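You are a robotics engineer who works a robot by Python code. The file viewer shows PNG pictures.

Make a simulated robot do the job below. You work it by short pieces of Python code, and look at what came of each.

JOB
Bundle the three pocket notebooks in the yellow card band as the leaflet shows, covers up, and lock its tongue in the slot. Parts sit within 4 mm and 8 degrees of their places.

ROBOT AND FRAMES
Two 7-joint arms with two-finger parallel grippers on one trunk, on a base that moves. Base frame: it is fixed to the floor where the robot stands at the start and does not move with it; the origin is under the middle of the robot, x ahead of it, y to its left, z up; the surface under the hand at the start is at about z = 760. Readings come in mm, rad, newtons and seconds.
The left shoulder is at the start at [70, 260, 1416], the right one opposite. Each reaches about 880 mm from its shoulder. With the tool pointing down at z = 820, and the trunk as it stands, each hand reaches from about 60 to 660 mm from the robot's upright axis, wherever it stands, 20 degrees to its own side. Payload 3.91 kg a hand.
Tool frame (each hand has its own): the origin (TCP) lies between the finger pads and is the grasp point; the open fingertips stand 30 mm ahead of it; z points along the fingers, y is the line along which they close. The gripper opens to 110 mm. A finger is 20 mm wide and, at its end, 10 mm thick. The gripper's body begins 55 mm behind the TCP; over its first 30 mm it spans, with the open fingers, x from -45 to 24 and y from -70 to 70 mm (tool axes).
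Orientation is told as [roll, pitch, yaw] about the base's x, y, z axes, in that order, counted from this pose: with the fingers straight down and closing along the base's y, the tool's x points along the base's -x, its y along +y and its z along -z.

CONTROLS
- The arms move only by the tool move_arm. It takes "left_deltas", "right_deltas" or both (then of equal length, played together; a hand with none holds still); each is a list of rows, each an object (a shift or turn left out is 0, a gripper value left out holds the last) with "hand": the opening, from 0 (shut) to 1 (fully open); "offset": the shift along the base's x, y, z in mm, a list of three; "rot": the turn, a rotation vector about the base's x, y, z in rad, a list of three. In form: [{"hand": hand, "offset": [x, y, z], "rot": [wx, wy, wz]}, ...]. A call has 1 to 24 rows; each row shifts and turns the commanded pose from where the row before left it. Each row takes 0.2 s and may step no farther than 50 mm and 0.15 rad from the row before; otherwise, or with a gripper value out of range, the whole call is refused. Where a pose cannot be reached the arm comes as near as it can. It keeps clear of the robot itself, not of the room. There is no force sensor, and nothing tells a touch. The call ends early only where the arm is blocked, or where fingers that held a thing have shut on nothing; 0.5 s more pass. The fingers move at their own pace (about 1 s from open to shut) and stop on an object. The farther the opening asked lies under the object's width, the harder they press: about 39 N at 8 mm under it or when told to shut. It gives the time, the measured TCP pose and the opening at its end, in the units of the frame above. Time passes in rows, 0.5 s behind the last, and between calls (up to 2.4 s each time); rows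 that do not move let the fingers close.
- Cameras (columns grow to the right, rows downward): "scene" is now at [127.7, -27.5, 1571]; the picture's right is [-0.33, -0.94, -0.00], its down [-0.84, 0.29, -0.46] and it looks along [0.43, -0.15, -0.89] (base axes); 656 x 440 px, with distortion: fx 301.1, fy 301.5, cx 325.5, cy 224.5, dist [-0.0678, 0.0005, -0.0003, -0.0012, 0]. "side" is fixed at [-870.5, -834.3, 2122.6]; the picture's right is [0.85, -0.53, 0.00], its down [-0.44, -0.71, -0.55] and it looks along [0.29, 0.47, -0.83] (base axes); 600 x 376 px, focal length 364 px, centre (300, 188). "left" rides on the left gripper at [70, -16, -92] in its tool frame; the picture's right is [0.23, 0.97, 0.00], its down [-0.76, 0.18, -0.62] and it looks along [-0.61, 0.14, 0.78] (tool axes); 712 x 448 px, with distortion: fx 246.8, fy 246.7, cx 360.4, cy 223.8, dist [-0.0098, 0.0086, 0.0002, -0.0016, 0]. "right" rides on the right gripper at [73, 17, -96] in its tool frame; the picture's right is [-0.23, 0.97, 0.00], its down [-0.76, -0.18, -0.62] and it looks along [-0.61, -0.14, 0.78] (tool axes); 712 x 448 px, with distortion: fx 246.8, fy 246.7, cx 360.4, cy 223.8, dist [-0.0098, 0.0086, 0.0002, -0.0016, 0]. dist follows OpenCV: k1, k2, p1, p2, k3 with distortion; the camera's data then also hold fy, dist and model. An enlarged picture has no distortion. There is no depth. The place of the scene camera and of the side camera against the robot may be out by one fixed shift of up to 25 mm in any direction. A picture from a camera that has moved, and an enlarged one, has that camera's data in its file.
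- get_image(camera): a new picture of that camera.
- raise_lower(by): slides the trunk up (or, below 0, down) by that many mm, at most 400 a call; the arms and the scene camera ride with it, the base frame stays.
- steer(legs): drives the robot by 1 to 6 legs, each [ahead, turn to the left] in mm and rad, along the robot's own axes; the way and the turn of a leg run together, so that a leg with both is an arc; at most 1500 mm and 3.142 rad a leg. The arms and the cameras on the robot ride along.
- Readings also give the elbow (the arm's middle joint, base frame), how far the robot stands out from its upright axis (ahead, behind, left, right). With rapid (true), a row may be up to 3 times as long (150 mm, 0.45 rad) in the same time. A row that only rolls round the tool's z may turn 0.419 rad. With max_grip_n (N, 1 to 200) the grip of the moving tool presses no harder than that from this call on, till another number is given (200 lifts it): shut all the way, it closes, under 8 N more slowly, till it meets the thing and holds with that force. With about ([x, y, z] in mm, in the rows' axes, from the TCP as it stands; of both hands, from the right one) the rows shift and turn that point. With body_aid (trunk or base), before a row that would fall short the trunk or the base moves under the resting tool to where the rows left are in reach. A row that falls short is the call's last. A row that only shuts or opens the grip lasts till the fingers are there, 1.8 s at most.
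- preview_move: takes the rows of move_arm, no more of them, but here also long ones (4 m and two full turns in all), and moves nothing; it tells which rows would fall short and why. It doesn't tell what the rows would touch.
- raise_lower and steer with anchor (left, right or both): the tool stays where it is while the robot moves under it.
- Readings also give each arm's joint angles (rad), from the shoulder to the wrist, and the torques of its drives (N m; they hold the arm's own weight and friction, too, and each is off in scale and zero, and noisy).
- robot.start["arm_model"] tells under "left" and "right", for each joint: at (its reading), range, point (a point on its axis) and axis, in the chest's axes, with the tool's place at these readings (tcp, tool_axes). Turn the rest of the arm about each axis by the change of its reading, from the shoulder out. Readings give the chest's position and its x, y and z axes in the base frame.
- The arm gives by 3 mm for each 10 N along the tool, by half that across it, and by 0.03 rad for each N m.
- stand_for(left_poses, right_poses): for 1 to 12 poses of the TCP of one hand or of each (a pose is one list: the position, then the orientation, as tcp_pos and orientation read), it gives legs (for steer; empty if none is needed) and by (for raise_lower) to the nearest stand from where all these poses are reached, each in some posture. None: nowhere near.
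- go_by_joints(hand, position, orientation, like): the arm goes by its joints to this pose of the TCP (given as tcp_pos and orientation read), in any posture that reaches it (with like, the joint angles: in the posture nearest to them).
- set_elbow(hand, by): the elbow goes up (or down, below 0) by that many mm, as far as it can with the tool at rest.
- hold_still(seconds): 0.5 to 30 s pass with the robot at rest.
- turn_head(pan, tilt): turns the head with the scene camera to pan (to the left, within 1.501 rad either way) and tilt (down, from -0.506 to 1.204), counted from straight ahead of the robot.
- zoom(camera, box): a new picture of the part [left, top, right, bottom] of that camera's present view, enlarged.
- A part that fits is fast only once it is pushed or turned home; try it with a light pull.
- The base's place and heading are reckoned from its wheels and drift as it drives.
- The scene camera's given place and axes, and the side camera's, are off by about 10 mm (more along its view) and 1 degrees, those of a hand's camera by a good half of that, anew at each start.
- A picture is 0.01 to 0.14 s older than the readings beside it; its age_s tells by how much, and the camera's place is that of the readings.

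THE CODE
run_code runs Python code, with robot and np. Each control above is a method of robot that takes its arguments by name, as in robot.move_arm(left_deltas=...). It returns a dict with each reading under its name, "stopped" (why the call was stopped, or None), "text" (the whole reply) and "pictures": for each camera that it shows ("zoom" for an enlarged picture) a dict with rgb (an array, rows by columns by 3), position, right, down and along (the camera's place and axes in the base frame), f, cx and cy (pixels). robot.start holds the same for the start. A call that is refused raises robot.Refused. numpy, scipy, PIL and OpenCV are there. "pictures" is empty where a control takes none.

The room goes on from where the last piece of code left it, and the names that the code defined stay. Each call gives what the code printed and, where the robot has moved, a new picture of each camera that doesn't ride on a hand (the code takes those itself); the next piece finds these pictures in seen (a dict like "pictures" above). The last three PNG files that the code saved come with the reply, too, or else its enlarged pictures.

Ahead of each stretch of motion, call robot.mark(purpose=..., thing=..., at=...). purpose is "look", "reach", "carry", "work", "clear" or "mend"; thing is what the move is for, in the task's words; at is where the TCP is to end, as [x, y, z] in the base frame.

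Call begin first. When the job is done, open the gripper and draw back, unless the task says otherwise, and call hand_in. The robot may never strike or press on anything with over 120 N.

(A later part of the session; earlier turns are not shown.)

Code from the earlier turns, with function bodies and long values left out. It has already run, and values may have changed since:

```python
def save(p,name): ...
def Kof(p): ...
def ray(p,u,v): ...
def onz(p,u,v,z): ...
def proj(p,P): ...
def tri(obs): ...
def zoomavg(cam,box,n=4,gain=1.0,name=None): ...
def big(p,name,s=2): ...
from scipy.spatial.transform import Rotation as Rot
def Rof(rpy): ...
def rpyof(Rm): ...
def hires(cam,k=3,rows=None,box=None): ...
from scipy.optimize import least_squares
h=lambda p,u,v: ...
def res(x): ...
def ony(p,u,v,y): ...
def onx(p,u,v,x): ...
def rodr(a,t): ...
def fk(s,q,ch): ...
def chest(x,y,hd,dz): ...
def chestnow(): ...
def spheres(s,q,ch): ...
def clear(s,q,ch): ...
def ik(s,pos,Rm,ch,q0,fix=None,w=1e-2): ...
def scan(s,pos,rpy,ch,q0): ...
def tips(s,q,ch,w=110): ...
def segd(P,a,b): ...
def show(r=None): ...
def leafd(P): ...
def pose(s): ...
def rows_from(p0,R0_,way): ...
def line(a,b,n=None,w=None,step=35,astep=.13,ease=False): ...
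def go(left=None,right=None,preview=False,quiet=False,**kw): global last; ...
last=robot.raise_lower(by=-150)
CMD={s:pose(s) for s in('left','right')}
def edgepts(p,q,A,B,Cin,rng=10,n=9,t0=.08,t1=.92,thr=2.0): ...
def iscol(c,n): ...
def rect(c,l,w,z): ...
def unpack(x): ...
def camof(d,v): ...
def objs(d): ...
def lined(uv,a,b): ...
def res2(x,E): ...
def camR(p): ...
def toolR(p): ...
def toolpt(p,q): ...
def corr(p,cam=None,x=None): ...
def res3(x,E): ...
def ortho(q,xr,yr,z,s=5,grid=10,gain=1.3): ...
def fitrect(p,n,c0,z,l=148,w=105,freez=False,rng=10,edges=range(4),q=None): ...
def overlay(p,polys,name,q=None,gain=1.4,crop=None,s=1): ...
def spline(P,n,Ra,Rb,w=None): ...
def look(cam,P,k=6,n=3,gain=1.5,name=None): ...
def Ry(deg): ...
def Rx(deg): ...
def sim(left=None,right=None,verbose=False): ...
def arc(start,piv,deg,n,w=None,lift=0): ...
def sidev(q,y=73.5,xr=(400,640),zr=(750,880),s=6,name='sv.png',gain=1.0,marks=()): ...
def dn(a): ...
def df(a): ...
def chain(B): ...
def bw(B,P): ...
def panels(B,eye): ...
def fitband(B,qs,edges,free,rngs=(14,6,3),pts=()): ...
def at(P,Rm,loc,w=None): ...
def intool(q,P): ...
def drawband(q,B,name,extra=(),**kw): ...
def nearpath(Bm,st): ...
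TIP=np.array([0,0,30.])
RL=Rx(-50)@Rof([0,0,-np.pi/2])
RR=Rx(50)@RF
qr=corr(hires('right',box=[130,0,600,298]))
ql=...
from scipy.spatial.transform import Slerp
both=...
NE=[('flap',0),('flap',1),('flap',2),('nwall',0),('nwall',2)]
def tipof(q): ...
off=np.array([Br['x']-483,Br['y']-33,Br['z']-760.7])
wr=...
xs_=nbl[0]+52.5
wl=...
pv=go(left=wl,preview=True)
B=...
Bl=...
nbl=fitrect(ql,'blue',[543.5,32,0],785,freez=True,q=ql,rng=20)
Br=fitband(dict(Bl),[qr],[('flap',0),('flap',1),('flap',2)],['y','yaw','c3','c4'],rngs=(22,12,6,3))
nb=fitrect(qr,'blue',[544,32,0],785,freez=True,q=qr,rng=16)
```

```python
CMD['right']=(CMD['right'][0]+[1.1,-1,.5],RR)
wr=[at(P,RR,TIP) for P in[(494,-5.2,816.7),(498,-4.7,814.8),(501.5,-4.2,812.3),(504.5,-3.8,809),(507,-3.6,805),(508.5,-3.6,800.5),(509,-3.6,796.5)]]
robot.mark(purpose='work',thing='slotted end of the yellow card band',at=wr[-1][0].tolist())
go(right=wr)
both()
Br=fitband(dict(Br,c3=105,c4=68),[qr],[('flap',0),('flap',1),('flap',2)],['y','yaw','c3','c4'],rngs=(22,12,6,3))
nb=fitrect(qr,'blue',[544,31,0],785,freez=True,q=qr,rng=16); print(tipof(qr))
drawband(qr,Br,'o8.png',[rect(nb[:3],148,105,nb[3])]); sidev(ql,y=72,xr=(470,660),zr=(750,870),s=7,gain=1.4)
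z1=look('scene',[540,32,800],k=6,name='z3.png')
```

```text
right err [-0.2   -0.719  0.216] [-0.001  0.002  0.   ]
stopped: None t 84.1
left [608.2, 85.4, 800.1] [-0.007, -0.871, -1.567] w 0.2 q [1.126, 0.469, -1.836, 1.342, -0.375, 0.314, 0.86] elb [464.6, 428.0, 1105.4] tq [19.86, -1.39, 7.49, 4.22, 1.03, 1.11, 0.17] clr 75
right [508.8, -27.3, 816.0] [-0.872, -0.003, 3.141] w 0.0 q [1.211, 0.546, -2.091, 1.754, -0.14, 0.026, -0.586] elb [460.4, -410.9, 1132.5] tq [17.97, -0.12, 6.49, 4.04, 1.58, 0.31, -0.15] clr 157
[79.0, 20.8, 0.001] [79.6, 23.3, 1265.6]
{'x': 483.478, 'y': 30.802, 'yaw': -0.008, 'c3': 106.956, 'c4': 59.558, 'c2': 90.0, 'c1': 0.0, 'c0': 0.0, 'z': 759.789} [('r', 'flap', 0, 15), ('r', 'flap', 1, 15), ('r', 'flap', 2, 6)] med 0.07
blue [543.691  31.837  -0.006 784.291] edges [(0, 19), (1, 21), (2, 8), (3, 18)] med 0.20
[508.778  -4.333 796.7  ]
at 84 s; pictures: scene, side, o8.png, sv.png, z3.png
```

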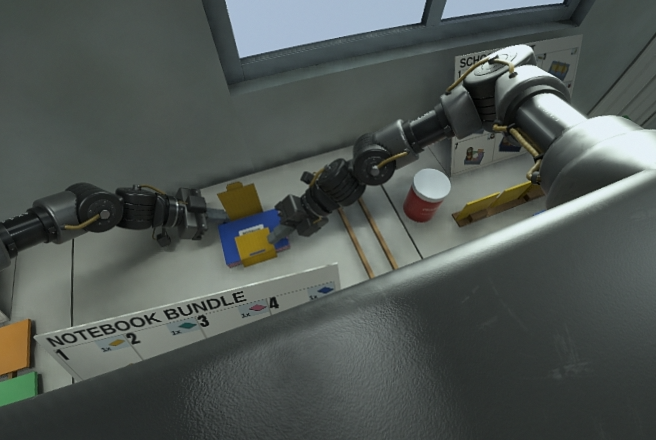

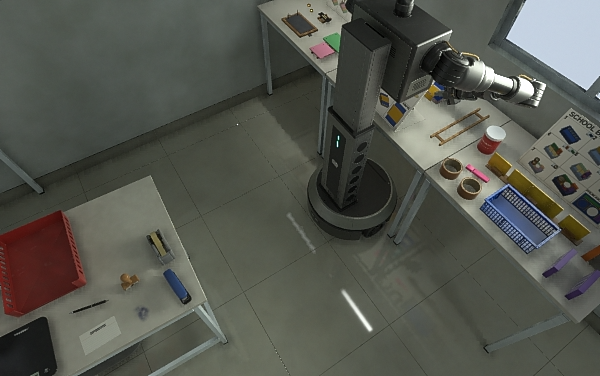

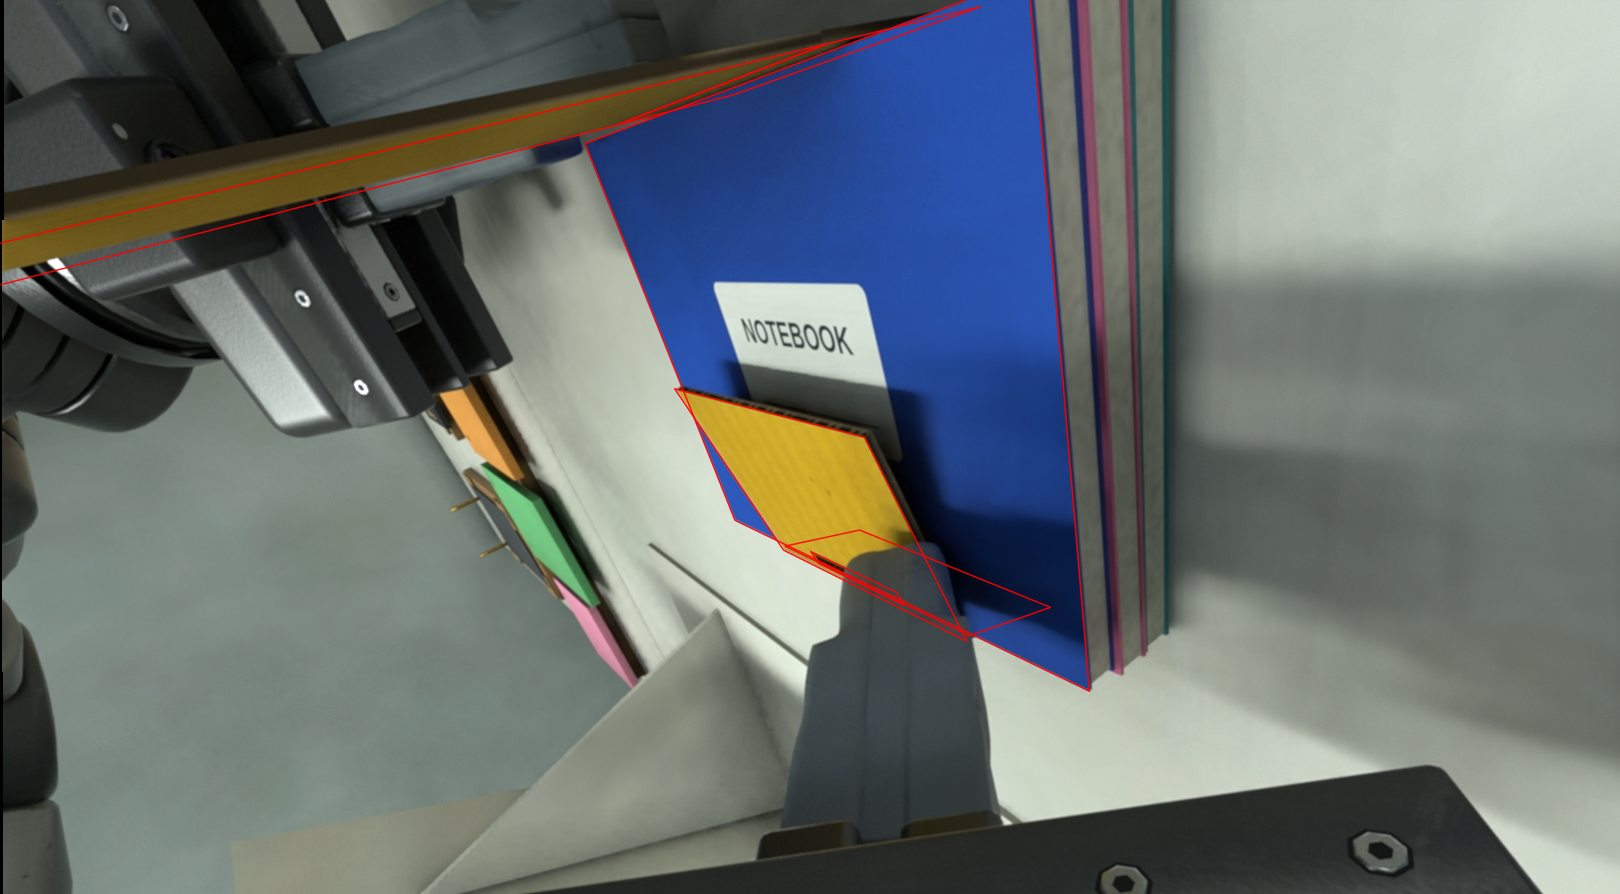

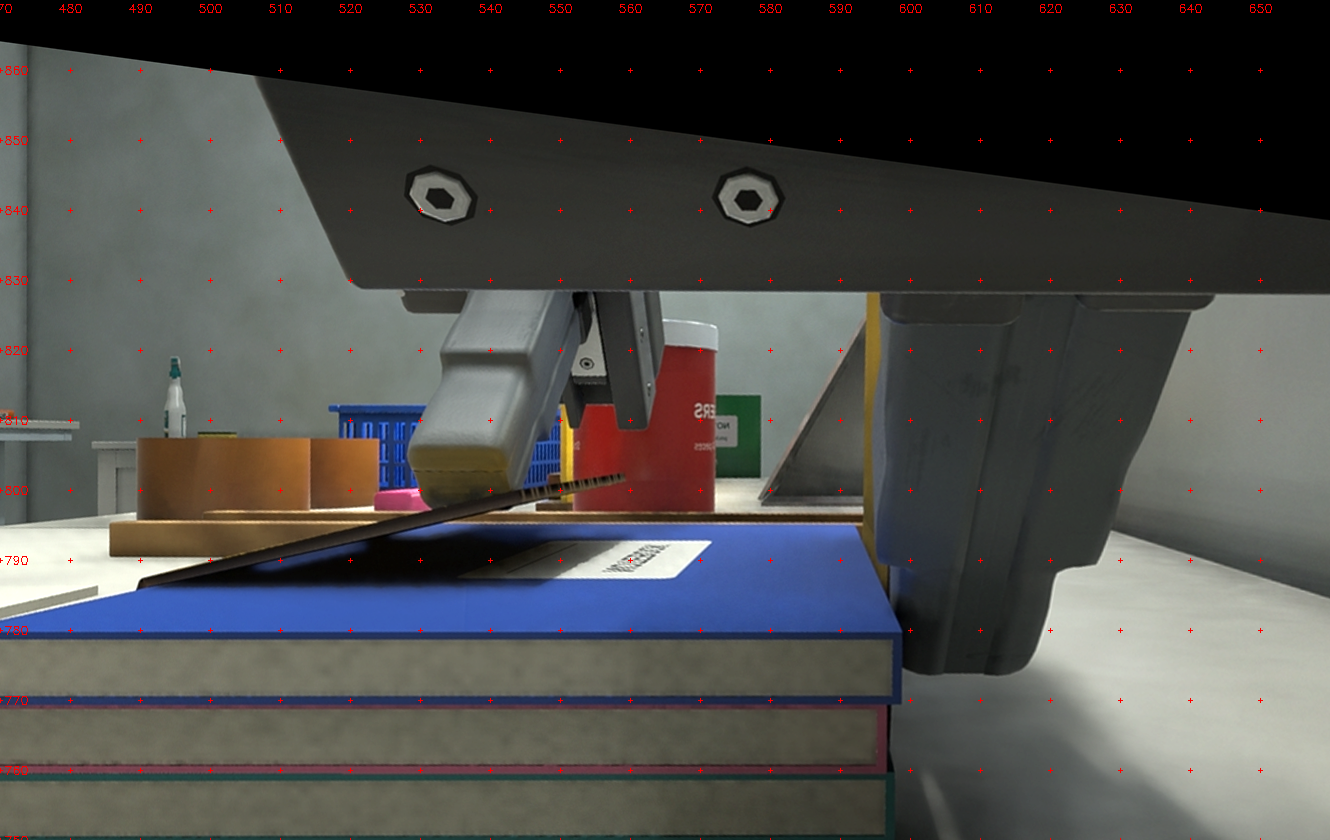

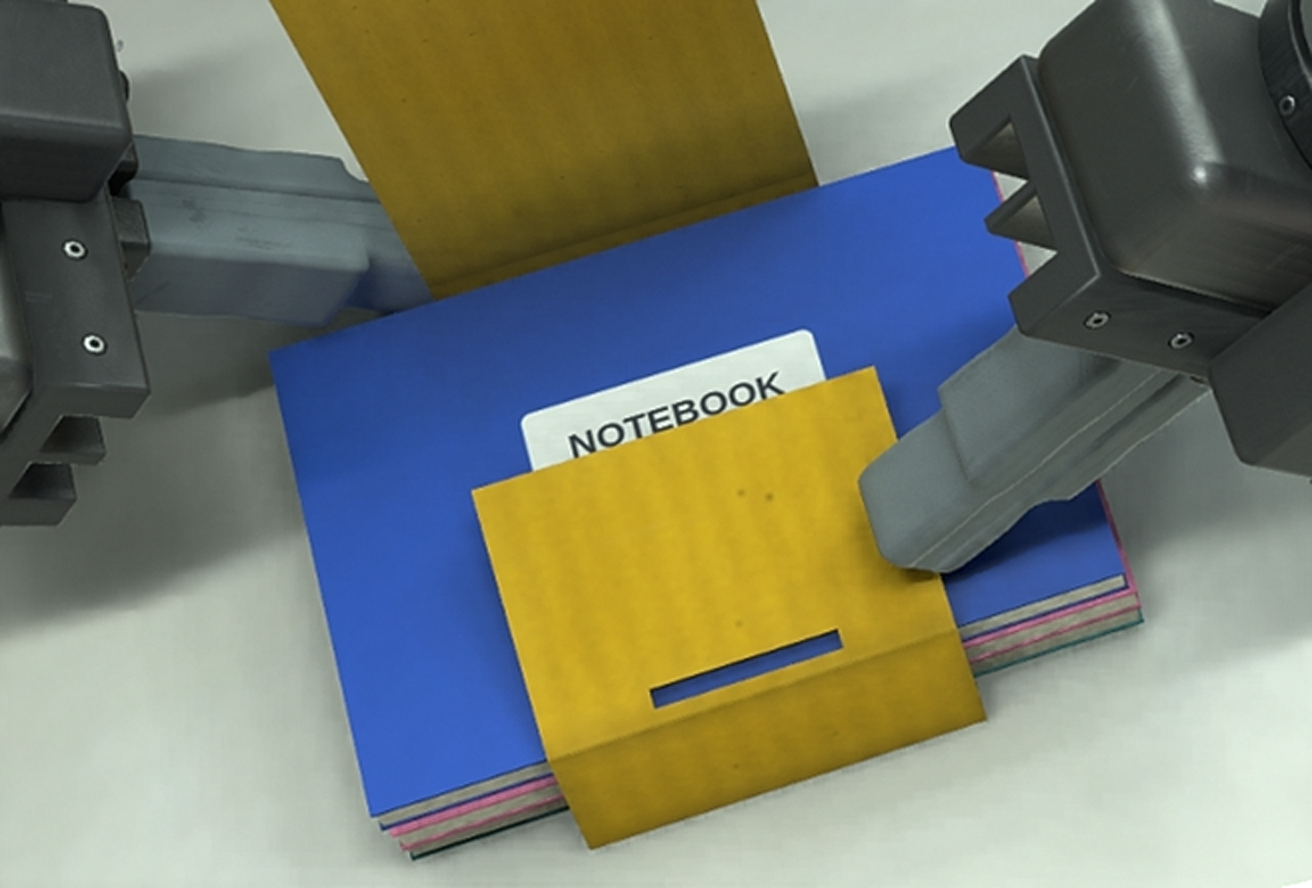

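```python
WF=32.
BO=lambda w:np.array([9.5,-(w/2+8.5),29.3]); BI=lambda w:np.array([9.7,-w/2,30.]); AI=lambda w:np.array([9.7,w/2,30.])
CMD['left']=(CMD['left'][0]+[-.4,-.2,.6],RL)
print(CMD['left'][0]+RL@BO(0))
c1w=np.array([596.,38,790.4])
wl=[at(P,RL,BO(0)) for P in[(603,68,777),(611,66,790),(617,62,813),(619,56,841),(616,48,867),(606,42,886)]]
for ang,b_,psi,w_ in[(95,102,0,None),(103,105,1,WF),(112,108,4,None),(121,111,8,None),(130,113,12,None),(138,115,15,None),(145,117,15,None),(151,119,15,None),(155,120,15,None)]:
    wn={95:0,103:6,112:22}.get(ang,WF)
    wl.append(at(c1w+b_*df(ang)+.75*df(ang-90),Ry(-psi)@RL,BO(wn),w_))
wr=[at([509,-3.0,794],RR,TIP),at([509,-2.8,792],RR,TIP)]
o=sim(wl,wr,verbose=True); pv=go(wl,wr,preview=True); print(pv)
fin=at([505,38,791],Ry(-15)@RL,AI(30)); o=sim(wl+line(wl[-1],fin,n=4),wr); print(go(wl+line(wl[-1],fin,n=4),wr,preview=True))
```

```text
[599.52   68.943 773.773]
0 [  0.   0.  76. 158. 144.  65. 786.] [ 1.13  0.47 -1.83  1.34 -0.38  0.32  0.86] [ 1.2   0.54 -2.09  1.74 -0.13  0.03 -0.59] (np.int64(22), np.int64(22))
1 [  0.   0.  81. 159. 143.  57. 795.] [ 1.16  0.47 -1.83  1.34 -0.4   0.32  0.88] [ 1.2   0.54 -2.09  1.74 -0.13  0.03 -0.6 ] (np.int64(22), np.int64(22))
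2 [  0.   0.  92. 159. 141.  51. 795.] [ 1.19  0.47 -1.81  1.38 -0.42  0.31  0.91] [ 1.2   0.54 -2.09  1.74 -0.13  0.03 -0.6 ] (np.int64(22), np.int64(22))
3 [  0.   0. 104. 159. 138.  49. 795.] [ 1.24  0.49 -1.8   1.44 -0.45  0.29  0.96] [ 1.2   0.54 -2.09  1.74 -0.13  0.03 -0.6 ] (np.int64(22), np.int64(22))
4 [  0.   0. 114. 159. 135.  52. 795.] [ 1.28  0.5  -1.78  1.51 -0.48  0.26  1.  ] [ 1.2   0.54 -2.09  1.74 -0.13  0.03 -0.6 ] (np.int64(22), np.int64(22))
5 [  0.   0. 122. 159. 132.  62. 795.] [ 1.3   0.51 -1.76  1.58 -0.5   0.22  1.05] [ 1.2   0.54 -2.09  1.74 -0.13  0.03 -0.6 ] (np.int64(22), np.int64(22))
6 [  0.   0. 124. 159. 125.  81. 795.] [ 1.3   0.53 -1.75  1.66 -0.5   0.16  1.07] [ 1.2   0.54 -2.09  1.74 -0.13  0.03 -0.6 ] (np.int64(22), np.int64(22))
7 [  0.   0. 125. 159. 122.  94. 795.] [ 1.29  0.55 -1.75  1.72 -0.49  0.11  1.07] [ 1.2   0.54 -2.09  1.74 -0.13  0.03 -0.6 ] (np.int64(22), np.int64(22))
8 [  0.   0. 124. 159. 119. 108. 795.] [ 1.28  0.57 -1.76  1.78 -0.46  0.03  1.04] [ 1.2   0.54 -2.09  1.74 -0.13  0.03 -0.6 ] (np.int64(22), np.int64(22))
9 [  0.   0. 110. 159. 114. 126. 795.] [ 1.26  0.59 -1.77  1.86 -0.42 -0.07  0.98] [ 1.2   0.54 -2.09  1.74 -0.13  0.03 -0.6 ] (np.int64(22), np.int64(22))
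10 [  0.   0.  90. 159. 111. 148. 795.] [ 1.22  0.61 -1.78  1.93 -0.37 -0.17  0.91] [ 1.2   0.54 -2.09  1.74 -0.13  0.03 -0.6 ] (np.int64(22), np.int64(22))
11 [  0.   0.  71. 159. 109. 148. 795.] [ 1.18  0.63 -1.79  1.97 -0.32 -0.25  0.83] [ 1.2   0.54 -2.09  1.74 -0.13  0.03 -0.6 ] (np.int64(22), np.int64(22))
12 [  0.   0.  60. 159. 107. 148. 795.] [ 1.15  0.63 -1.8   1.98 -0.3  -0.27  0.8 ] [ 1.2   0.54 -2.09  1.74 -0.13  0.03 -0.6 ] (np.int64(23), np.int64(22))
13 [  0.   0.  51. 159. 105. 148. 795.] [ 1.12  0.63 -1.81  1.98 -0.28 -0.29  0.78] [ 1.2   0.54 -2.09  1.74 -0.13  0.03 -0.6 ] (np.int64(23), np.int64(22))
14 [  0.   0.  44. 159. 104. 148. 795.] [ 1.1   0.63 -1.82  1.98 -0.27 -0.29  0.76] [ 1.2   0.54 -2.09  1.74 -0.13  0.03 -0.6 ] (np.int64(23), np.int64(22))
ikerr [0. 0.] leafL,leafR,arms,wall,zmin [ 44. 158. 104.  49. 786.]
every row is in reach
ikerr [0. 0.] leafL,leafR,arms,wall,zmin [ 19. 158. 101.  49. 786.]
every row is in reach
at 84 s; pictures: scene, side
```

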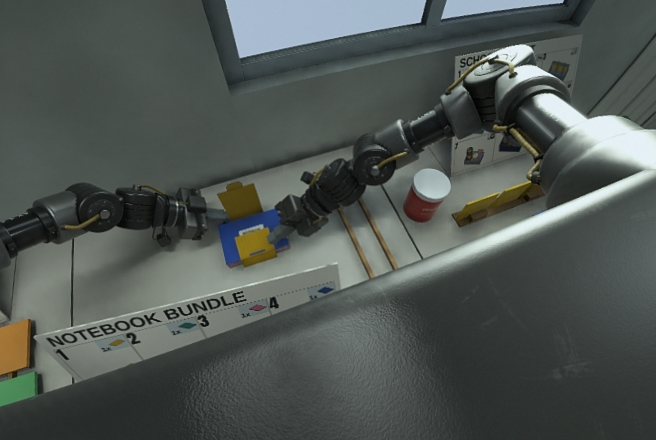

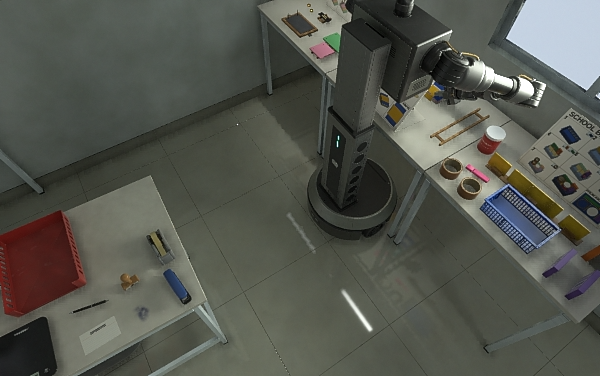

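```python
robot.mark(purpose='work',thing='tongue end of the yellow card band',at=wl[-1][0].tolist())
go(wl,wr,max_grip_n=20)
both()
B=dict(Br,x=482,y=31.7,yaw=-.005,z=760.4,c3=107,c4=68,c2=90,c1=65,c0=0)
drawband(qr,B,'o8.png'); drawband(ql,B,'o7.png')
z1=look('scene',[520,32,810],k=6,name='z3.png')
```

```text
left err [ 0.933 -0.139 -0.856] [ 0.001 -0.002  0.003]
right err [-1.9   -0.419  0.016] [-0.001  0.002  0.   ]
stopped: None t 87.6
left [505.4, 54.2, 872.5] [0.397, -0.831, -1.869] w 31.9 q [1.108, 0.627, -1.829, 1.977, -0.255, -0.295, 0.757] elb [437.1, 483.0, 1114.7] tq [16.91, 0.84, 8.26, 5.11, 1.5, 0.58, 0.14] clr 45
right [507.1, -26.2, 811.3] [-0.872, -0.003, 3.141] w 0.0 q [1.199, 0.541, -2.091, 1.74, -0.134, 0.028, -0.595] elb [457.8, -408.8, 1129.3] tq [18.04, 0.77, 6.43, 3.37, 1.38, 0.26, -0.09] clr 157
[79.0, 20.8, 0.001] [79.4, 24.3, 1266.6]
at 88 s; pictures: scene, side, o8.png, o7.png, z3.png
```

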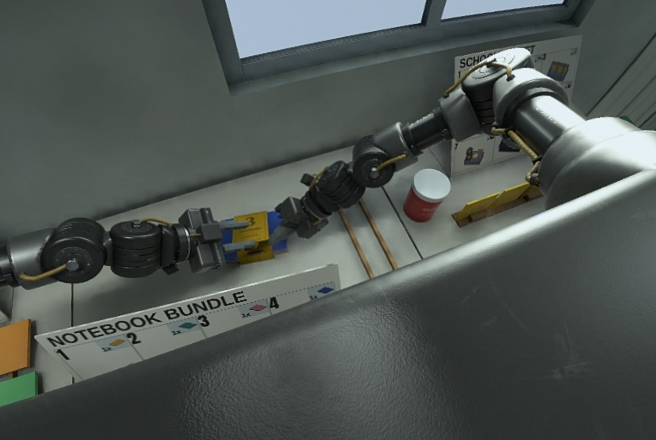

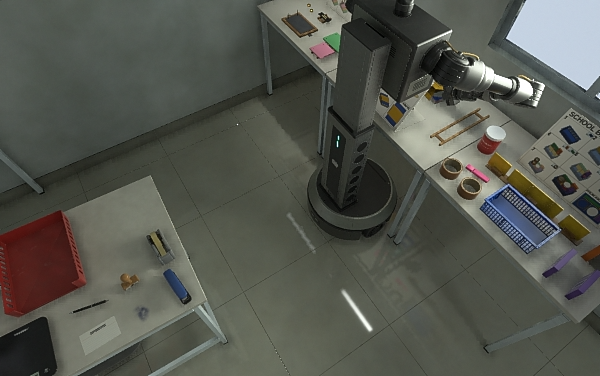

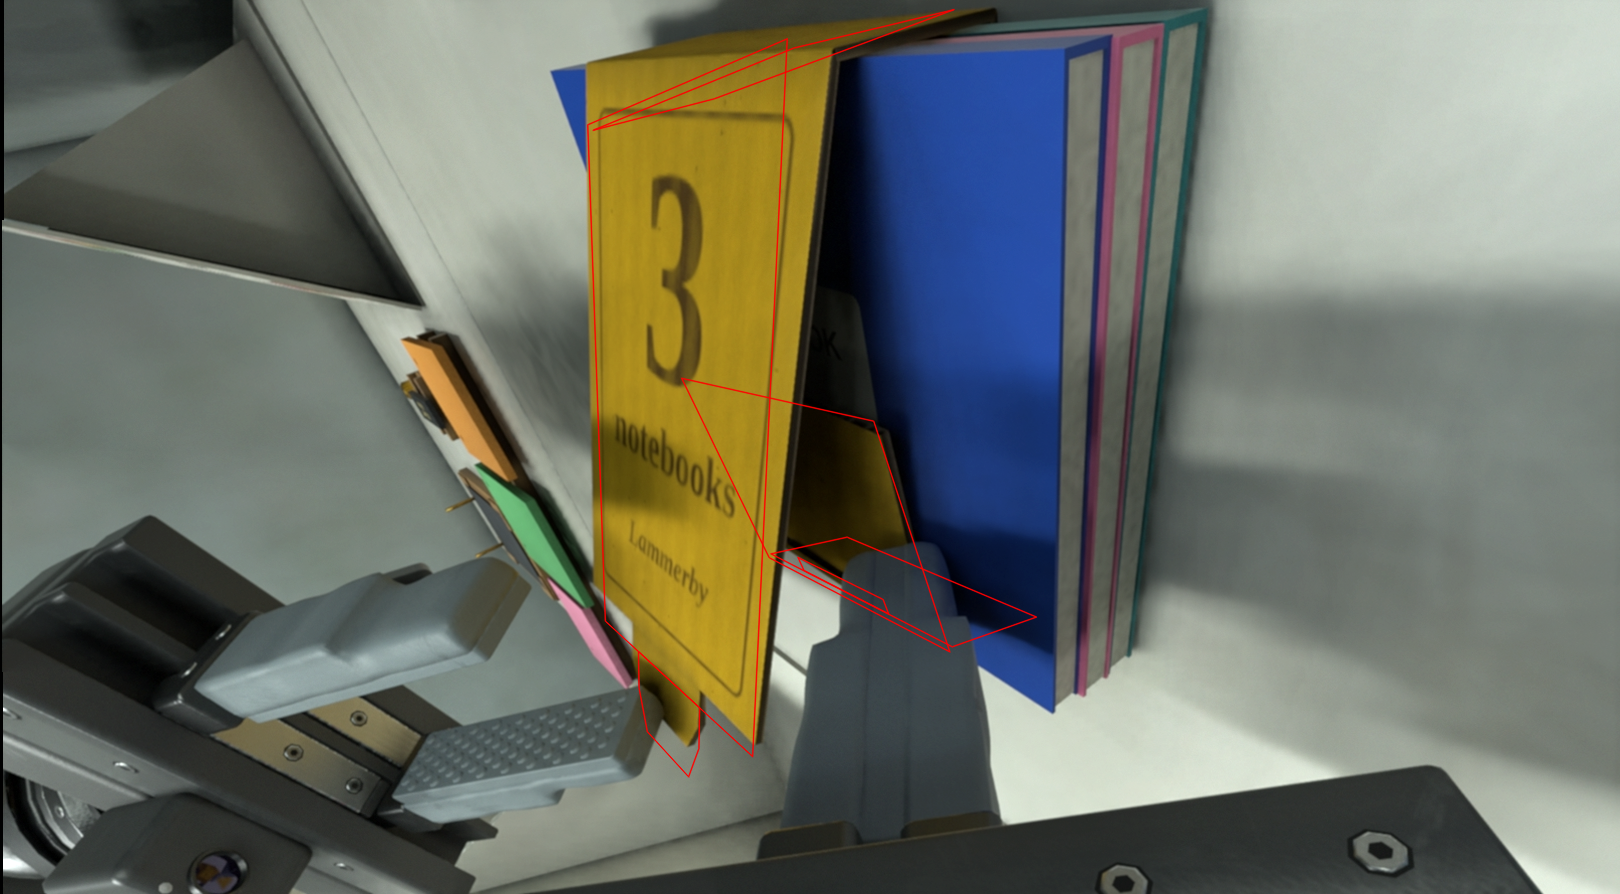

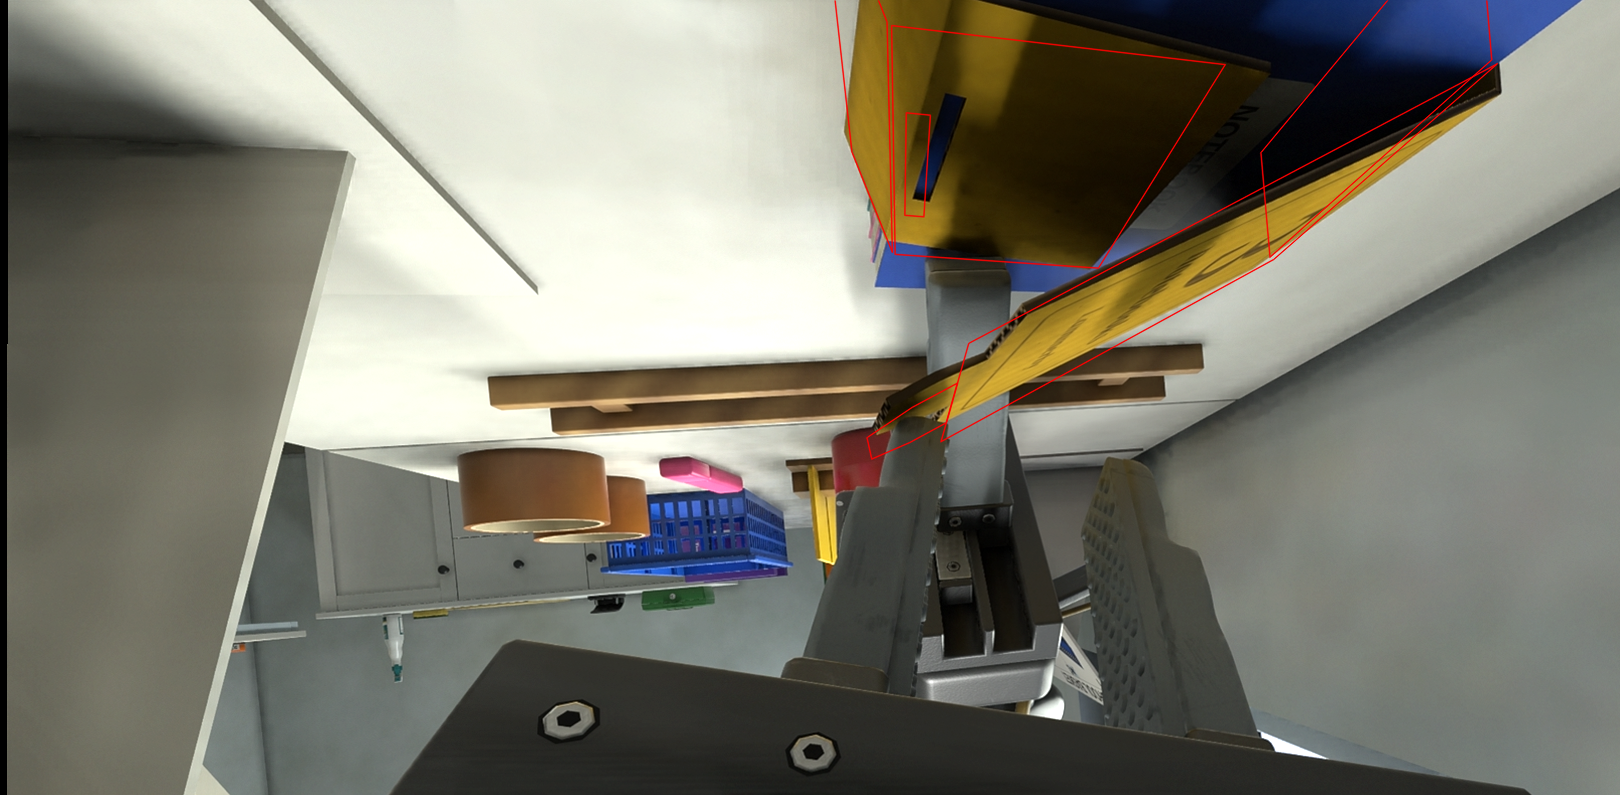

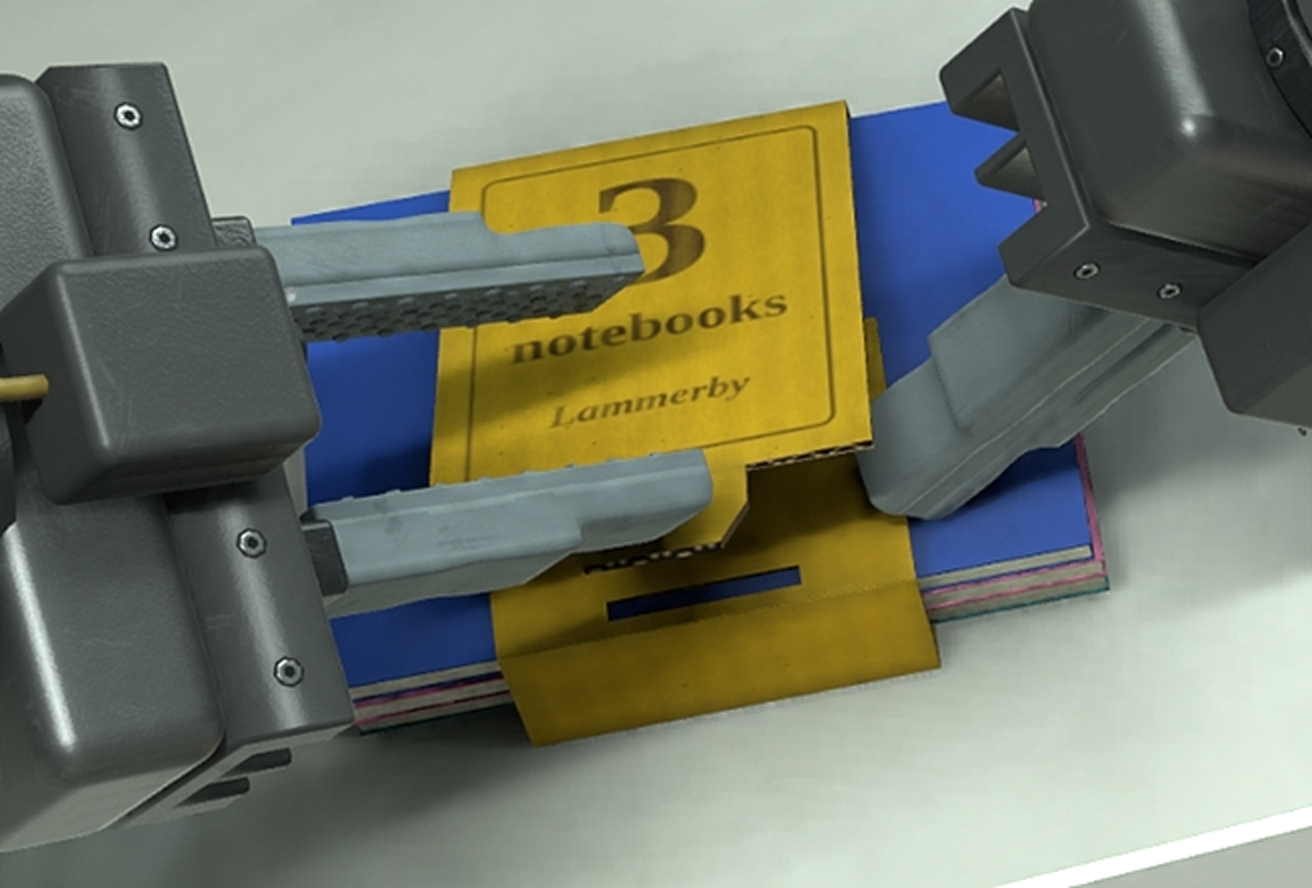

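```python
def adj(q,e):
    Rm=Rot.from_rotvec(e[3:]/1000).as_matrix(); o=q.get('tcp',np.array([530,30,790.])); r=dict(q)
    r['position']=o+e[:3]+Rm@(q['position']-o)
    for k in('right','down','along'): r[k]=Rm@q[k]
    if 'tcp' in q: r['tcp']=o+e[:3]; r['Rt']=Rm@q['Rt']
    return r
def fit2(B,qs,pts,edges,free,rngs=(6,3)):
    B=dict(B); n=len(free); sc=np.array([(.3 if k=='yaw' else 20 if k in'xy' else 30) for k in free]); x0=np.array([B[k] for k in free],float); y=np.r_[x0,np.zeros(6*len(qs))]; E=[]
    def f(y):
        b=dict(B,**dict(zip(free,y[:n]))); Q=[adj(q,y[n+6*i:n+6*i+6]) for i,q in enumerate(qs)]; Pn=[panels(b,q['position']) for q in Q]
        r=[(y[:n]-x0)/sc]+[y[n+6*i:n+6*i+6]/([1,1,1,3,3,3] if 'tcp' in q else [3,3,3,4,4,4]) for i,q in enumerate(qs)]
        for j,nm,i,uv in pts: r.append((proj(Q[j],Pn[j][nm][i])[0]-uv)/2.5)
        for j,nm,i,e in E:
            pr=proj(Q[j],Pn[j][nm]); r.append(lined(e,pr[i],pr[(i+1)%len(pr)])/1.5)
        return np.concatenate(r)
    if pts: y=least_squares(f,y,loss='soft_l1').x
    for rg in rngs:
        b=dict(B,**dict(zip(free,y[:n]))); E=[]
        for j,nm,i in edges:
            q=adj(qs[j],y[n+6*j:n+6*j+6]); c=panels(b,q['position'])[nm]
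            e=[u for u,col in edgepts(q,q,c[i],c[(i+1)%len(c)],c.mean(0),rng=rg,n=15,thr=1.2) if iscol(col,'band')]
            if len(e)>=2: E.append((j,nm,i,np.array(e)))
        y=least_squares(f,y,loss='cauchy',f_scale=max(1,rg/4)).x
    b=dict(B,**dict(zip(free,y[:n]))); Q=[adj(q,y[n+6*i:n+6*i+6]) for i,q in enumerate(qs)]
    print({k:round(float(v),3) for k,v in b.items()}); print('cam adj',y[n:].round(1),[(j,nm,i,len(e)) for j,nm,i,e in E])
    if pts: print('pt res',(f(y)[n+6*len(qs):][:2*len(pts)]*2.5).round().astype(int))
    return b,Q
def inband(B,P): return (np.atleast_2d(P)-[B['x'],B['y'],B['z']])@rodr([0,0,1],B['yaw'])
def report(B,Q):
    print({k:v[[0,2]].round(1).tolist() for k,v in chain(B).items()})
    l,r=Q[0],Q[1]; w=last['left_gripper_width']
    print('L: BO',inband(B,l['tcp']+l['Rt']@BO(w))[0].round(1),'BI',inband(B,l['tcp']+l['Rt']@BI(w))[0].round(1),'AI',inband(B,l['tcp']+l['Rt']@AI(w))[0].round(1),'R tip',inband(B,tipof(r))[0].round(1))
ALL=['x','y','yaw','c3','c4','c2','c1','c0']
P_=[(1,'top',0,(587,63)),(1,'top',1,(595,582)),(1,'top',2,(754,741)),(1,'top',3,(831,52)),(1,'tongue',3,(691,745)),(1,'tongue',5,(700,694)),(1,'flap',2,(886,431)),(1,'fwall',3,(992,9)),
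(0,'top',0,(1501,94)),(0,'top',1,(1032,306)),(0,'flap',1,(1270,72)),(0,'flap',2,(1094,268)),(0,'flap',3,(890,240)),(0,'slot',0,(946,94)),(0,'slot',1,(966,98)),(0,'slot',2,(930,202)),(0,'slot',3,(912,199)),(0,'tongue',0,(992,360)),(0,'tongue',2,(890,406)),(0,'tongue',3,(877,434)),(0,'nwall',3,(845,132))]
ED=[(1,'top',0),(1,'top',1),(1,'top',2),(1,'flap',2),(0,'top',0),(0,'top',2),(0,'flap',0),(0,'flap',2),(0,'nwall',2),(0,'nwall',3)]
B,Q=fit2(dict(B,z=760.6),[ql,qr],P_,ED,ALL); report(B,Q)
cen=bw(B,[61,0,0])[0]; nb=fitrect(Q[1],'blue',[cen[0],cen[1],B['yaw']],785.2,q=Q[1],rng=16); print('blue in band',inband(B,nb[[0,1,3]]),nb[2]-B['yaw'])
drawband(Q[1],B,'o8.png',[rect(nb[:3],148,105,nb[3])]); drawband(Q[0],B,'o7.png')
```

```text
{'x': 486.124, 'y': 39.163, 'yaw': -0.147, 'c3': 106.754, 'c4': 67.776, 'c2': 89.194, 'c1': 67.117, 'c0': 2.901, 'z': 760.6}
cam adj [-0.5  0.2  0.6 -0.7 -2.8  0.2  0.4 -0.2  0.9 -0.2  0.4 -0.5] [(1, 'top', 0, 15), (1, 'top', 1, 15), (1, 'top', 2, 15), (1, 'flap', 2, 6), (0, 'top', 0, 15), (0, 'top', 2, 15), (0, 'flap', 0, 13), (0, 'flap', 2, 15), (0, 'nwall', 2, 15), (0, 'nwall', 3, 7)]
pt res [-2  0 -2  1  1  3  0 -1 -3  2 -1 -6 -6  5  5  0 -1  1 -2  7  0  1 -5  1 -2  1 -2 -3  3 -2  0  1 -1  1 -1 -1  0  0 -1 -1 -2 -1]
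{'e': [62.4, 31.5], 'c4': [7.9, 26.2], 'c3': [0.0, 0.0], 'c2': [114.0, 0.0], 'c1': [114.4, 29.7], 'c0': [14.5, 73.5], 't': [-3.7, 80.5], 's0': [10.3, 26.5], 's1': [14.7, 26.9]}
L: BO [ 2.3 -0.8 80.9] BI [10.6  0.1 82.5] AI [41.1  4.7 90.9] R tip [ 27.4 -39.   32.3]
blue [546.267  30.737  -0.146 785.2  ] edges [(0, 7), (1, 21), (2, 3), (3, 3)] med 0.11
blue in band [[60.728  0.491 24.6  ]] 0.0011685919614068396
at 88 s; pictures: o8.png, o7.png
```

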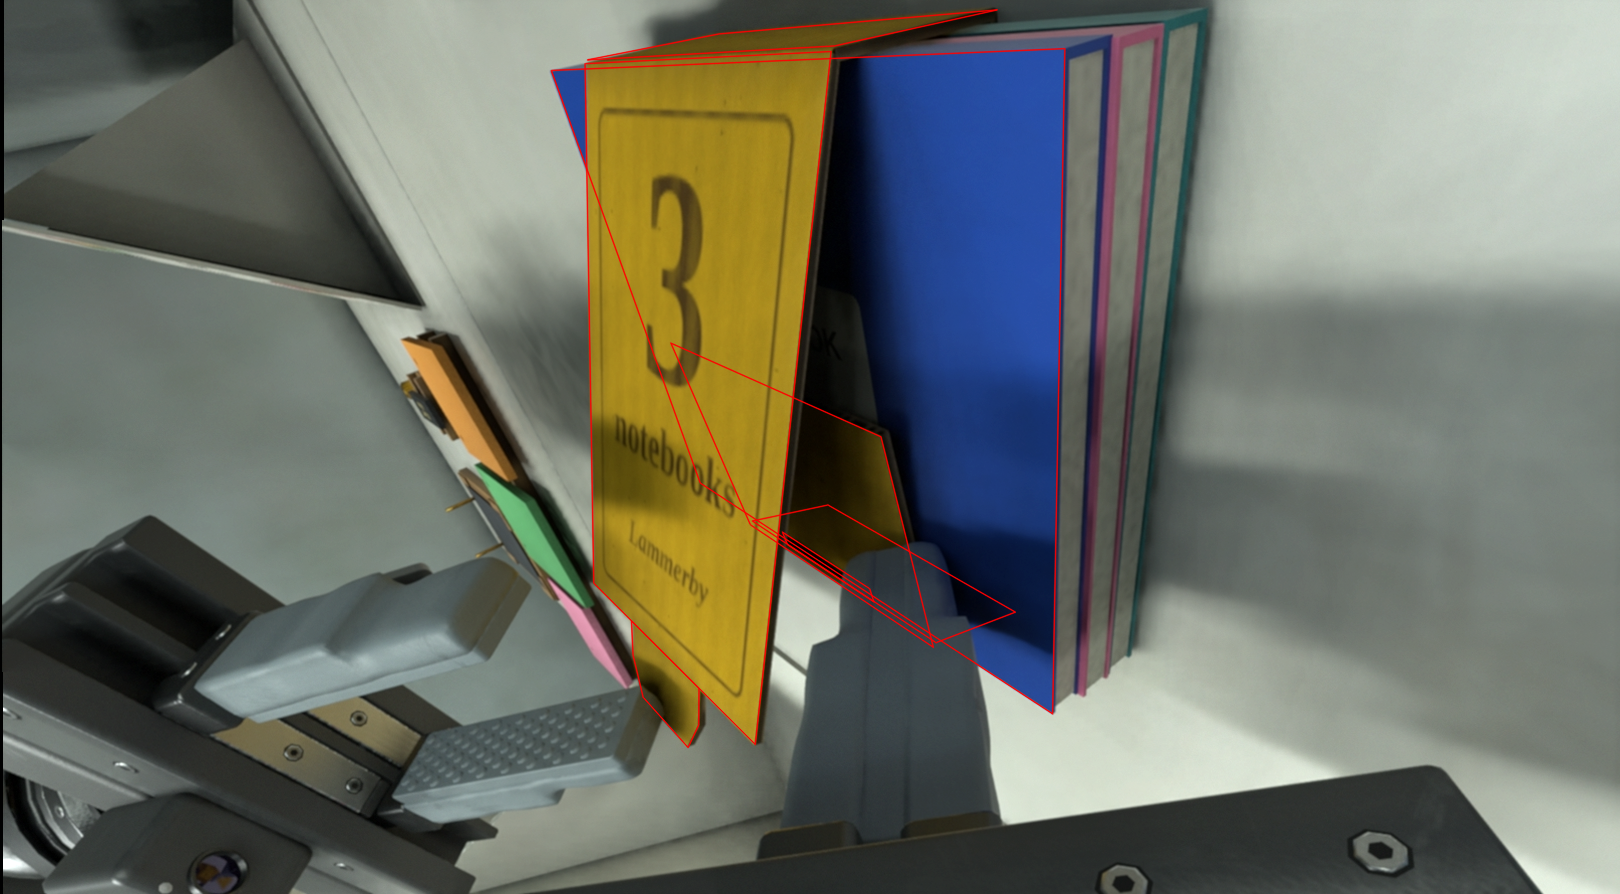

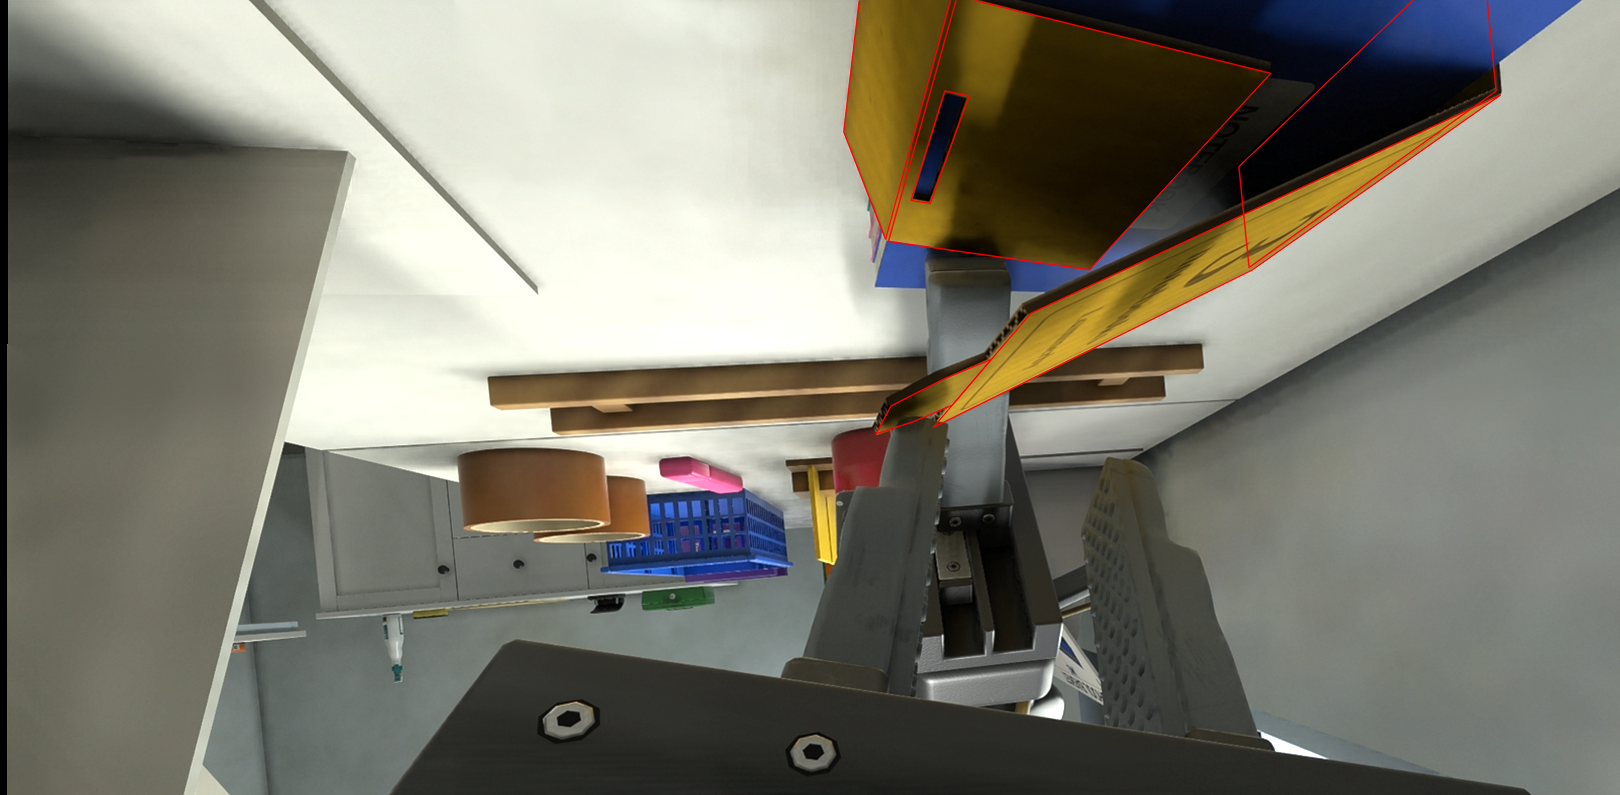

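```python
def RB(psi): return rodr([0,0,1],B['yaw'])@Ry(-psi)@RL
def Lb(x,z,loc,psi=15,w=None,y=1): return at(bw(B,[x,y,z])[0],RB(psi),loc,w)
def sync(Q):
    CMD['left']=(Q[0]['tcp'].copy(),Q[0]['Rt']); CMD['right']=(Q[1]['tcp'].copy(),Q[1]['Rt'])
sync(Q)
sl=Slerp([0,1],Rot.from_matrix([CMD['left'][1],RB(15)]))
wl=[at(bw(B,[x_,y_,z_])[0],sl(k).as_matrix(),BO(32)) for x_,y_,z_,k in[(-.2,-.4,75.5,.3),(-3.2,.2,68.5,.65),(-5.8,.8,62,.92),(-7.6,1,57,1)]]
wl+=[Lb(x_,z_,BI(32)) for x_,z_ in[(-1.6,55),(-3.5,51),(-3.8,47),(-2.8,44),(-2.0,42)]]
o=sim(wl); pv=go(wl,preview=True); print(pv)
robot.mark(purpose='work',thing='tongue of the yellow card band',at=wl[-1][0].tolist())
go(wl)
def both(kl=4,kr=3):
    global ql,qr
    ql=corr(hires('left',box=[240,40,580,240],k=kl)); qr=corr(hires('right',box=[150,0,520,298],k=kr))
both()
B1=dict(B,c1=78,c0=62)
drawband(qr,B1,'o8.png'); drawband(ql,B1,'o7.png')
z1=look('scene',[520,32,810],k=6,name='z3.png')
```

```text
ikerr [0. 0.] leafL,leafR,arms,wall,zmin [ 44. 157.  99. 148. 797.]
every row is in reach
left err [-0.897 -0.257  0.055] [-0.     0.006  0.001]
stopped: None t 89.7
left [494.3, 55.5, 832.6] [0.387, -0.836, -2.01] w 32.1 q [1.07, 0.595, -1.859, 1.845, -0.267, -0.106, 0.621] elb [433.8, 470.0, 1096.7] tq [17.21, 0.18, 8.06, 3.85, 1.38, 0.18, 0.07] clr 44
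right [507.0, -26.2, 811.2] [-0.872, -0.003, 3.141] w 0.0 q [1.199, 0.541, -2.091, 1.74, -0.134, 0.03, -0.595] elb [457.8, -408.8, 1129.3] tq [18.16, 1.4, 6.39, 3.84, 1.36, 0.4, -0.1] clr 157
[78.9, 20.8, 0.001] [79.2, 24.3, 1266.6]
at 90 s; pictures: scene, side, o8.png, o7.png, z3.png
```

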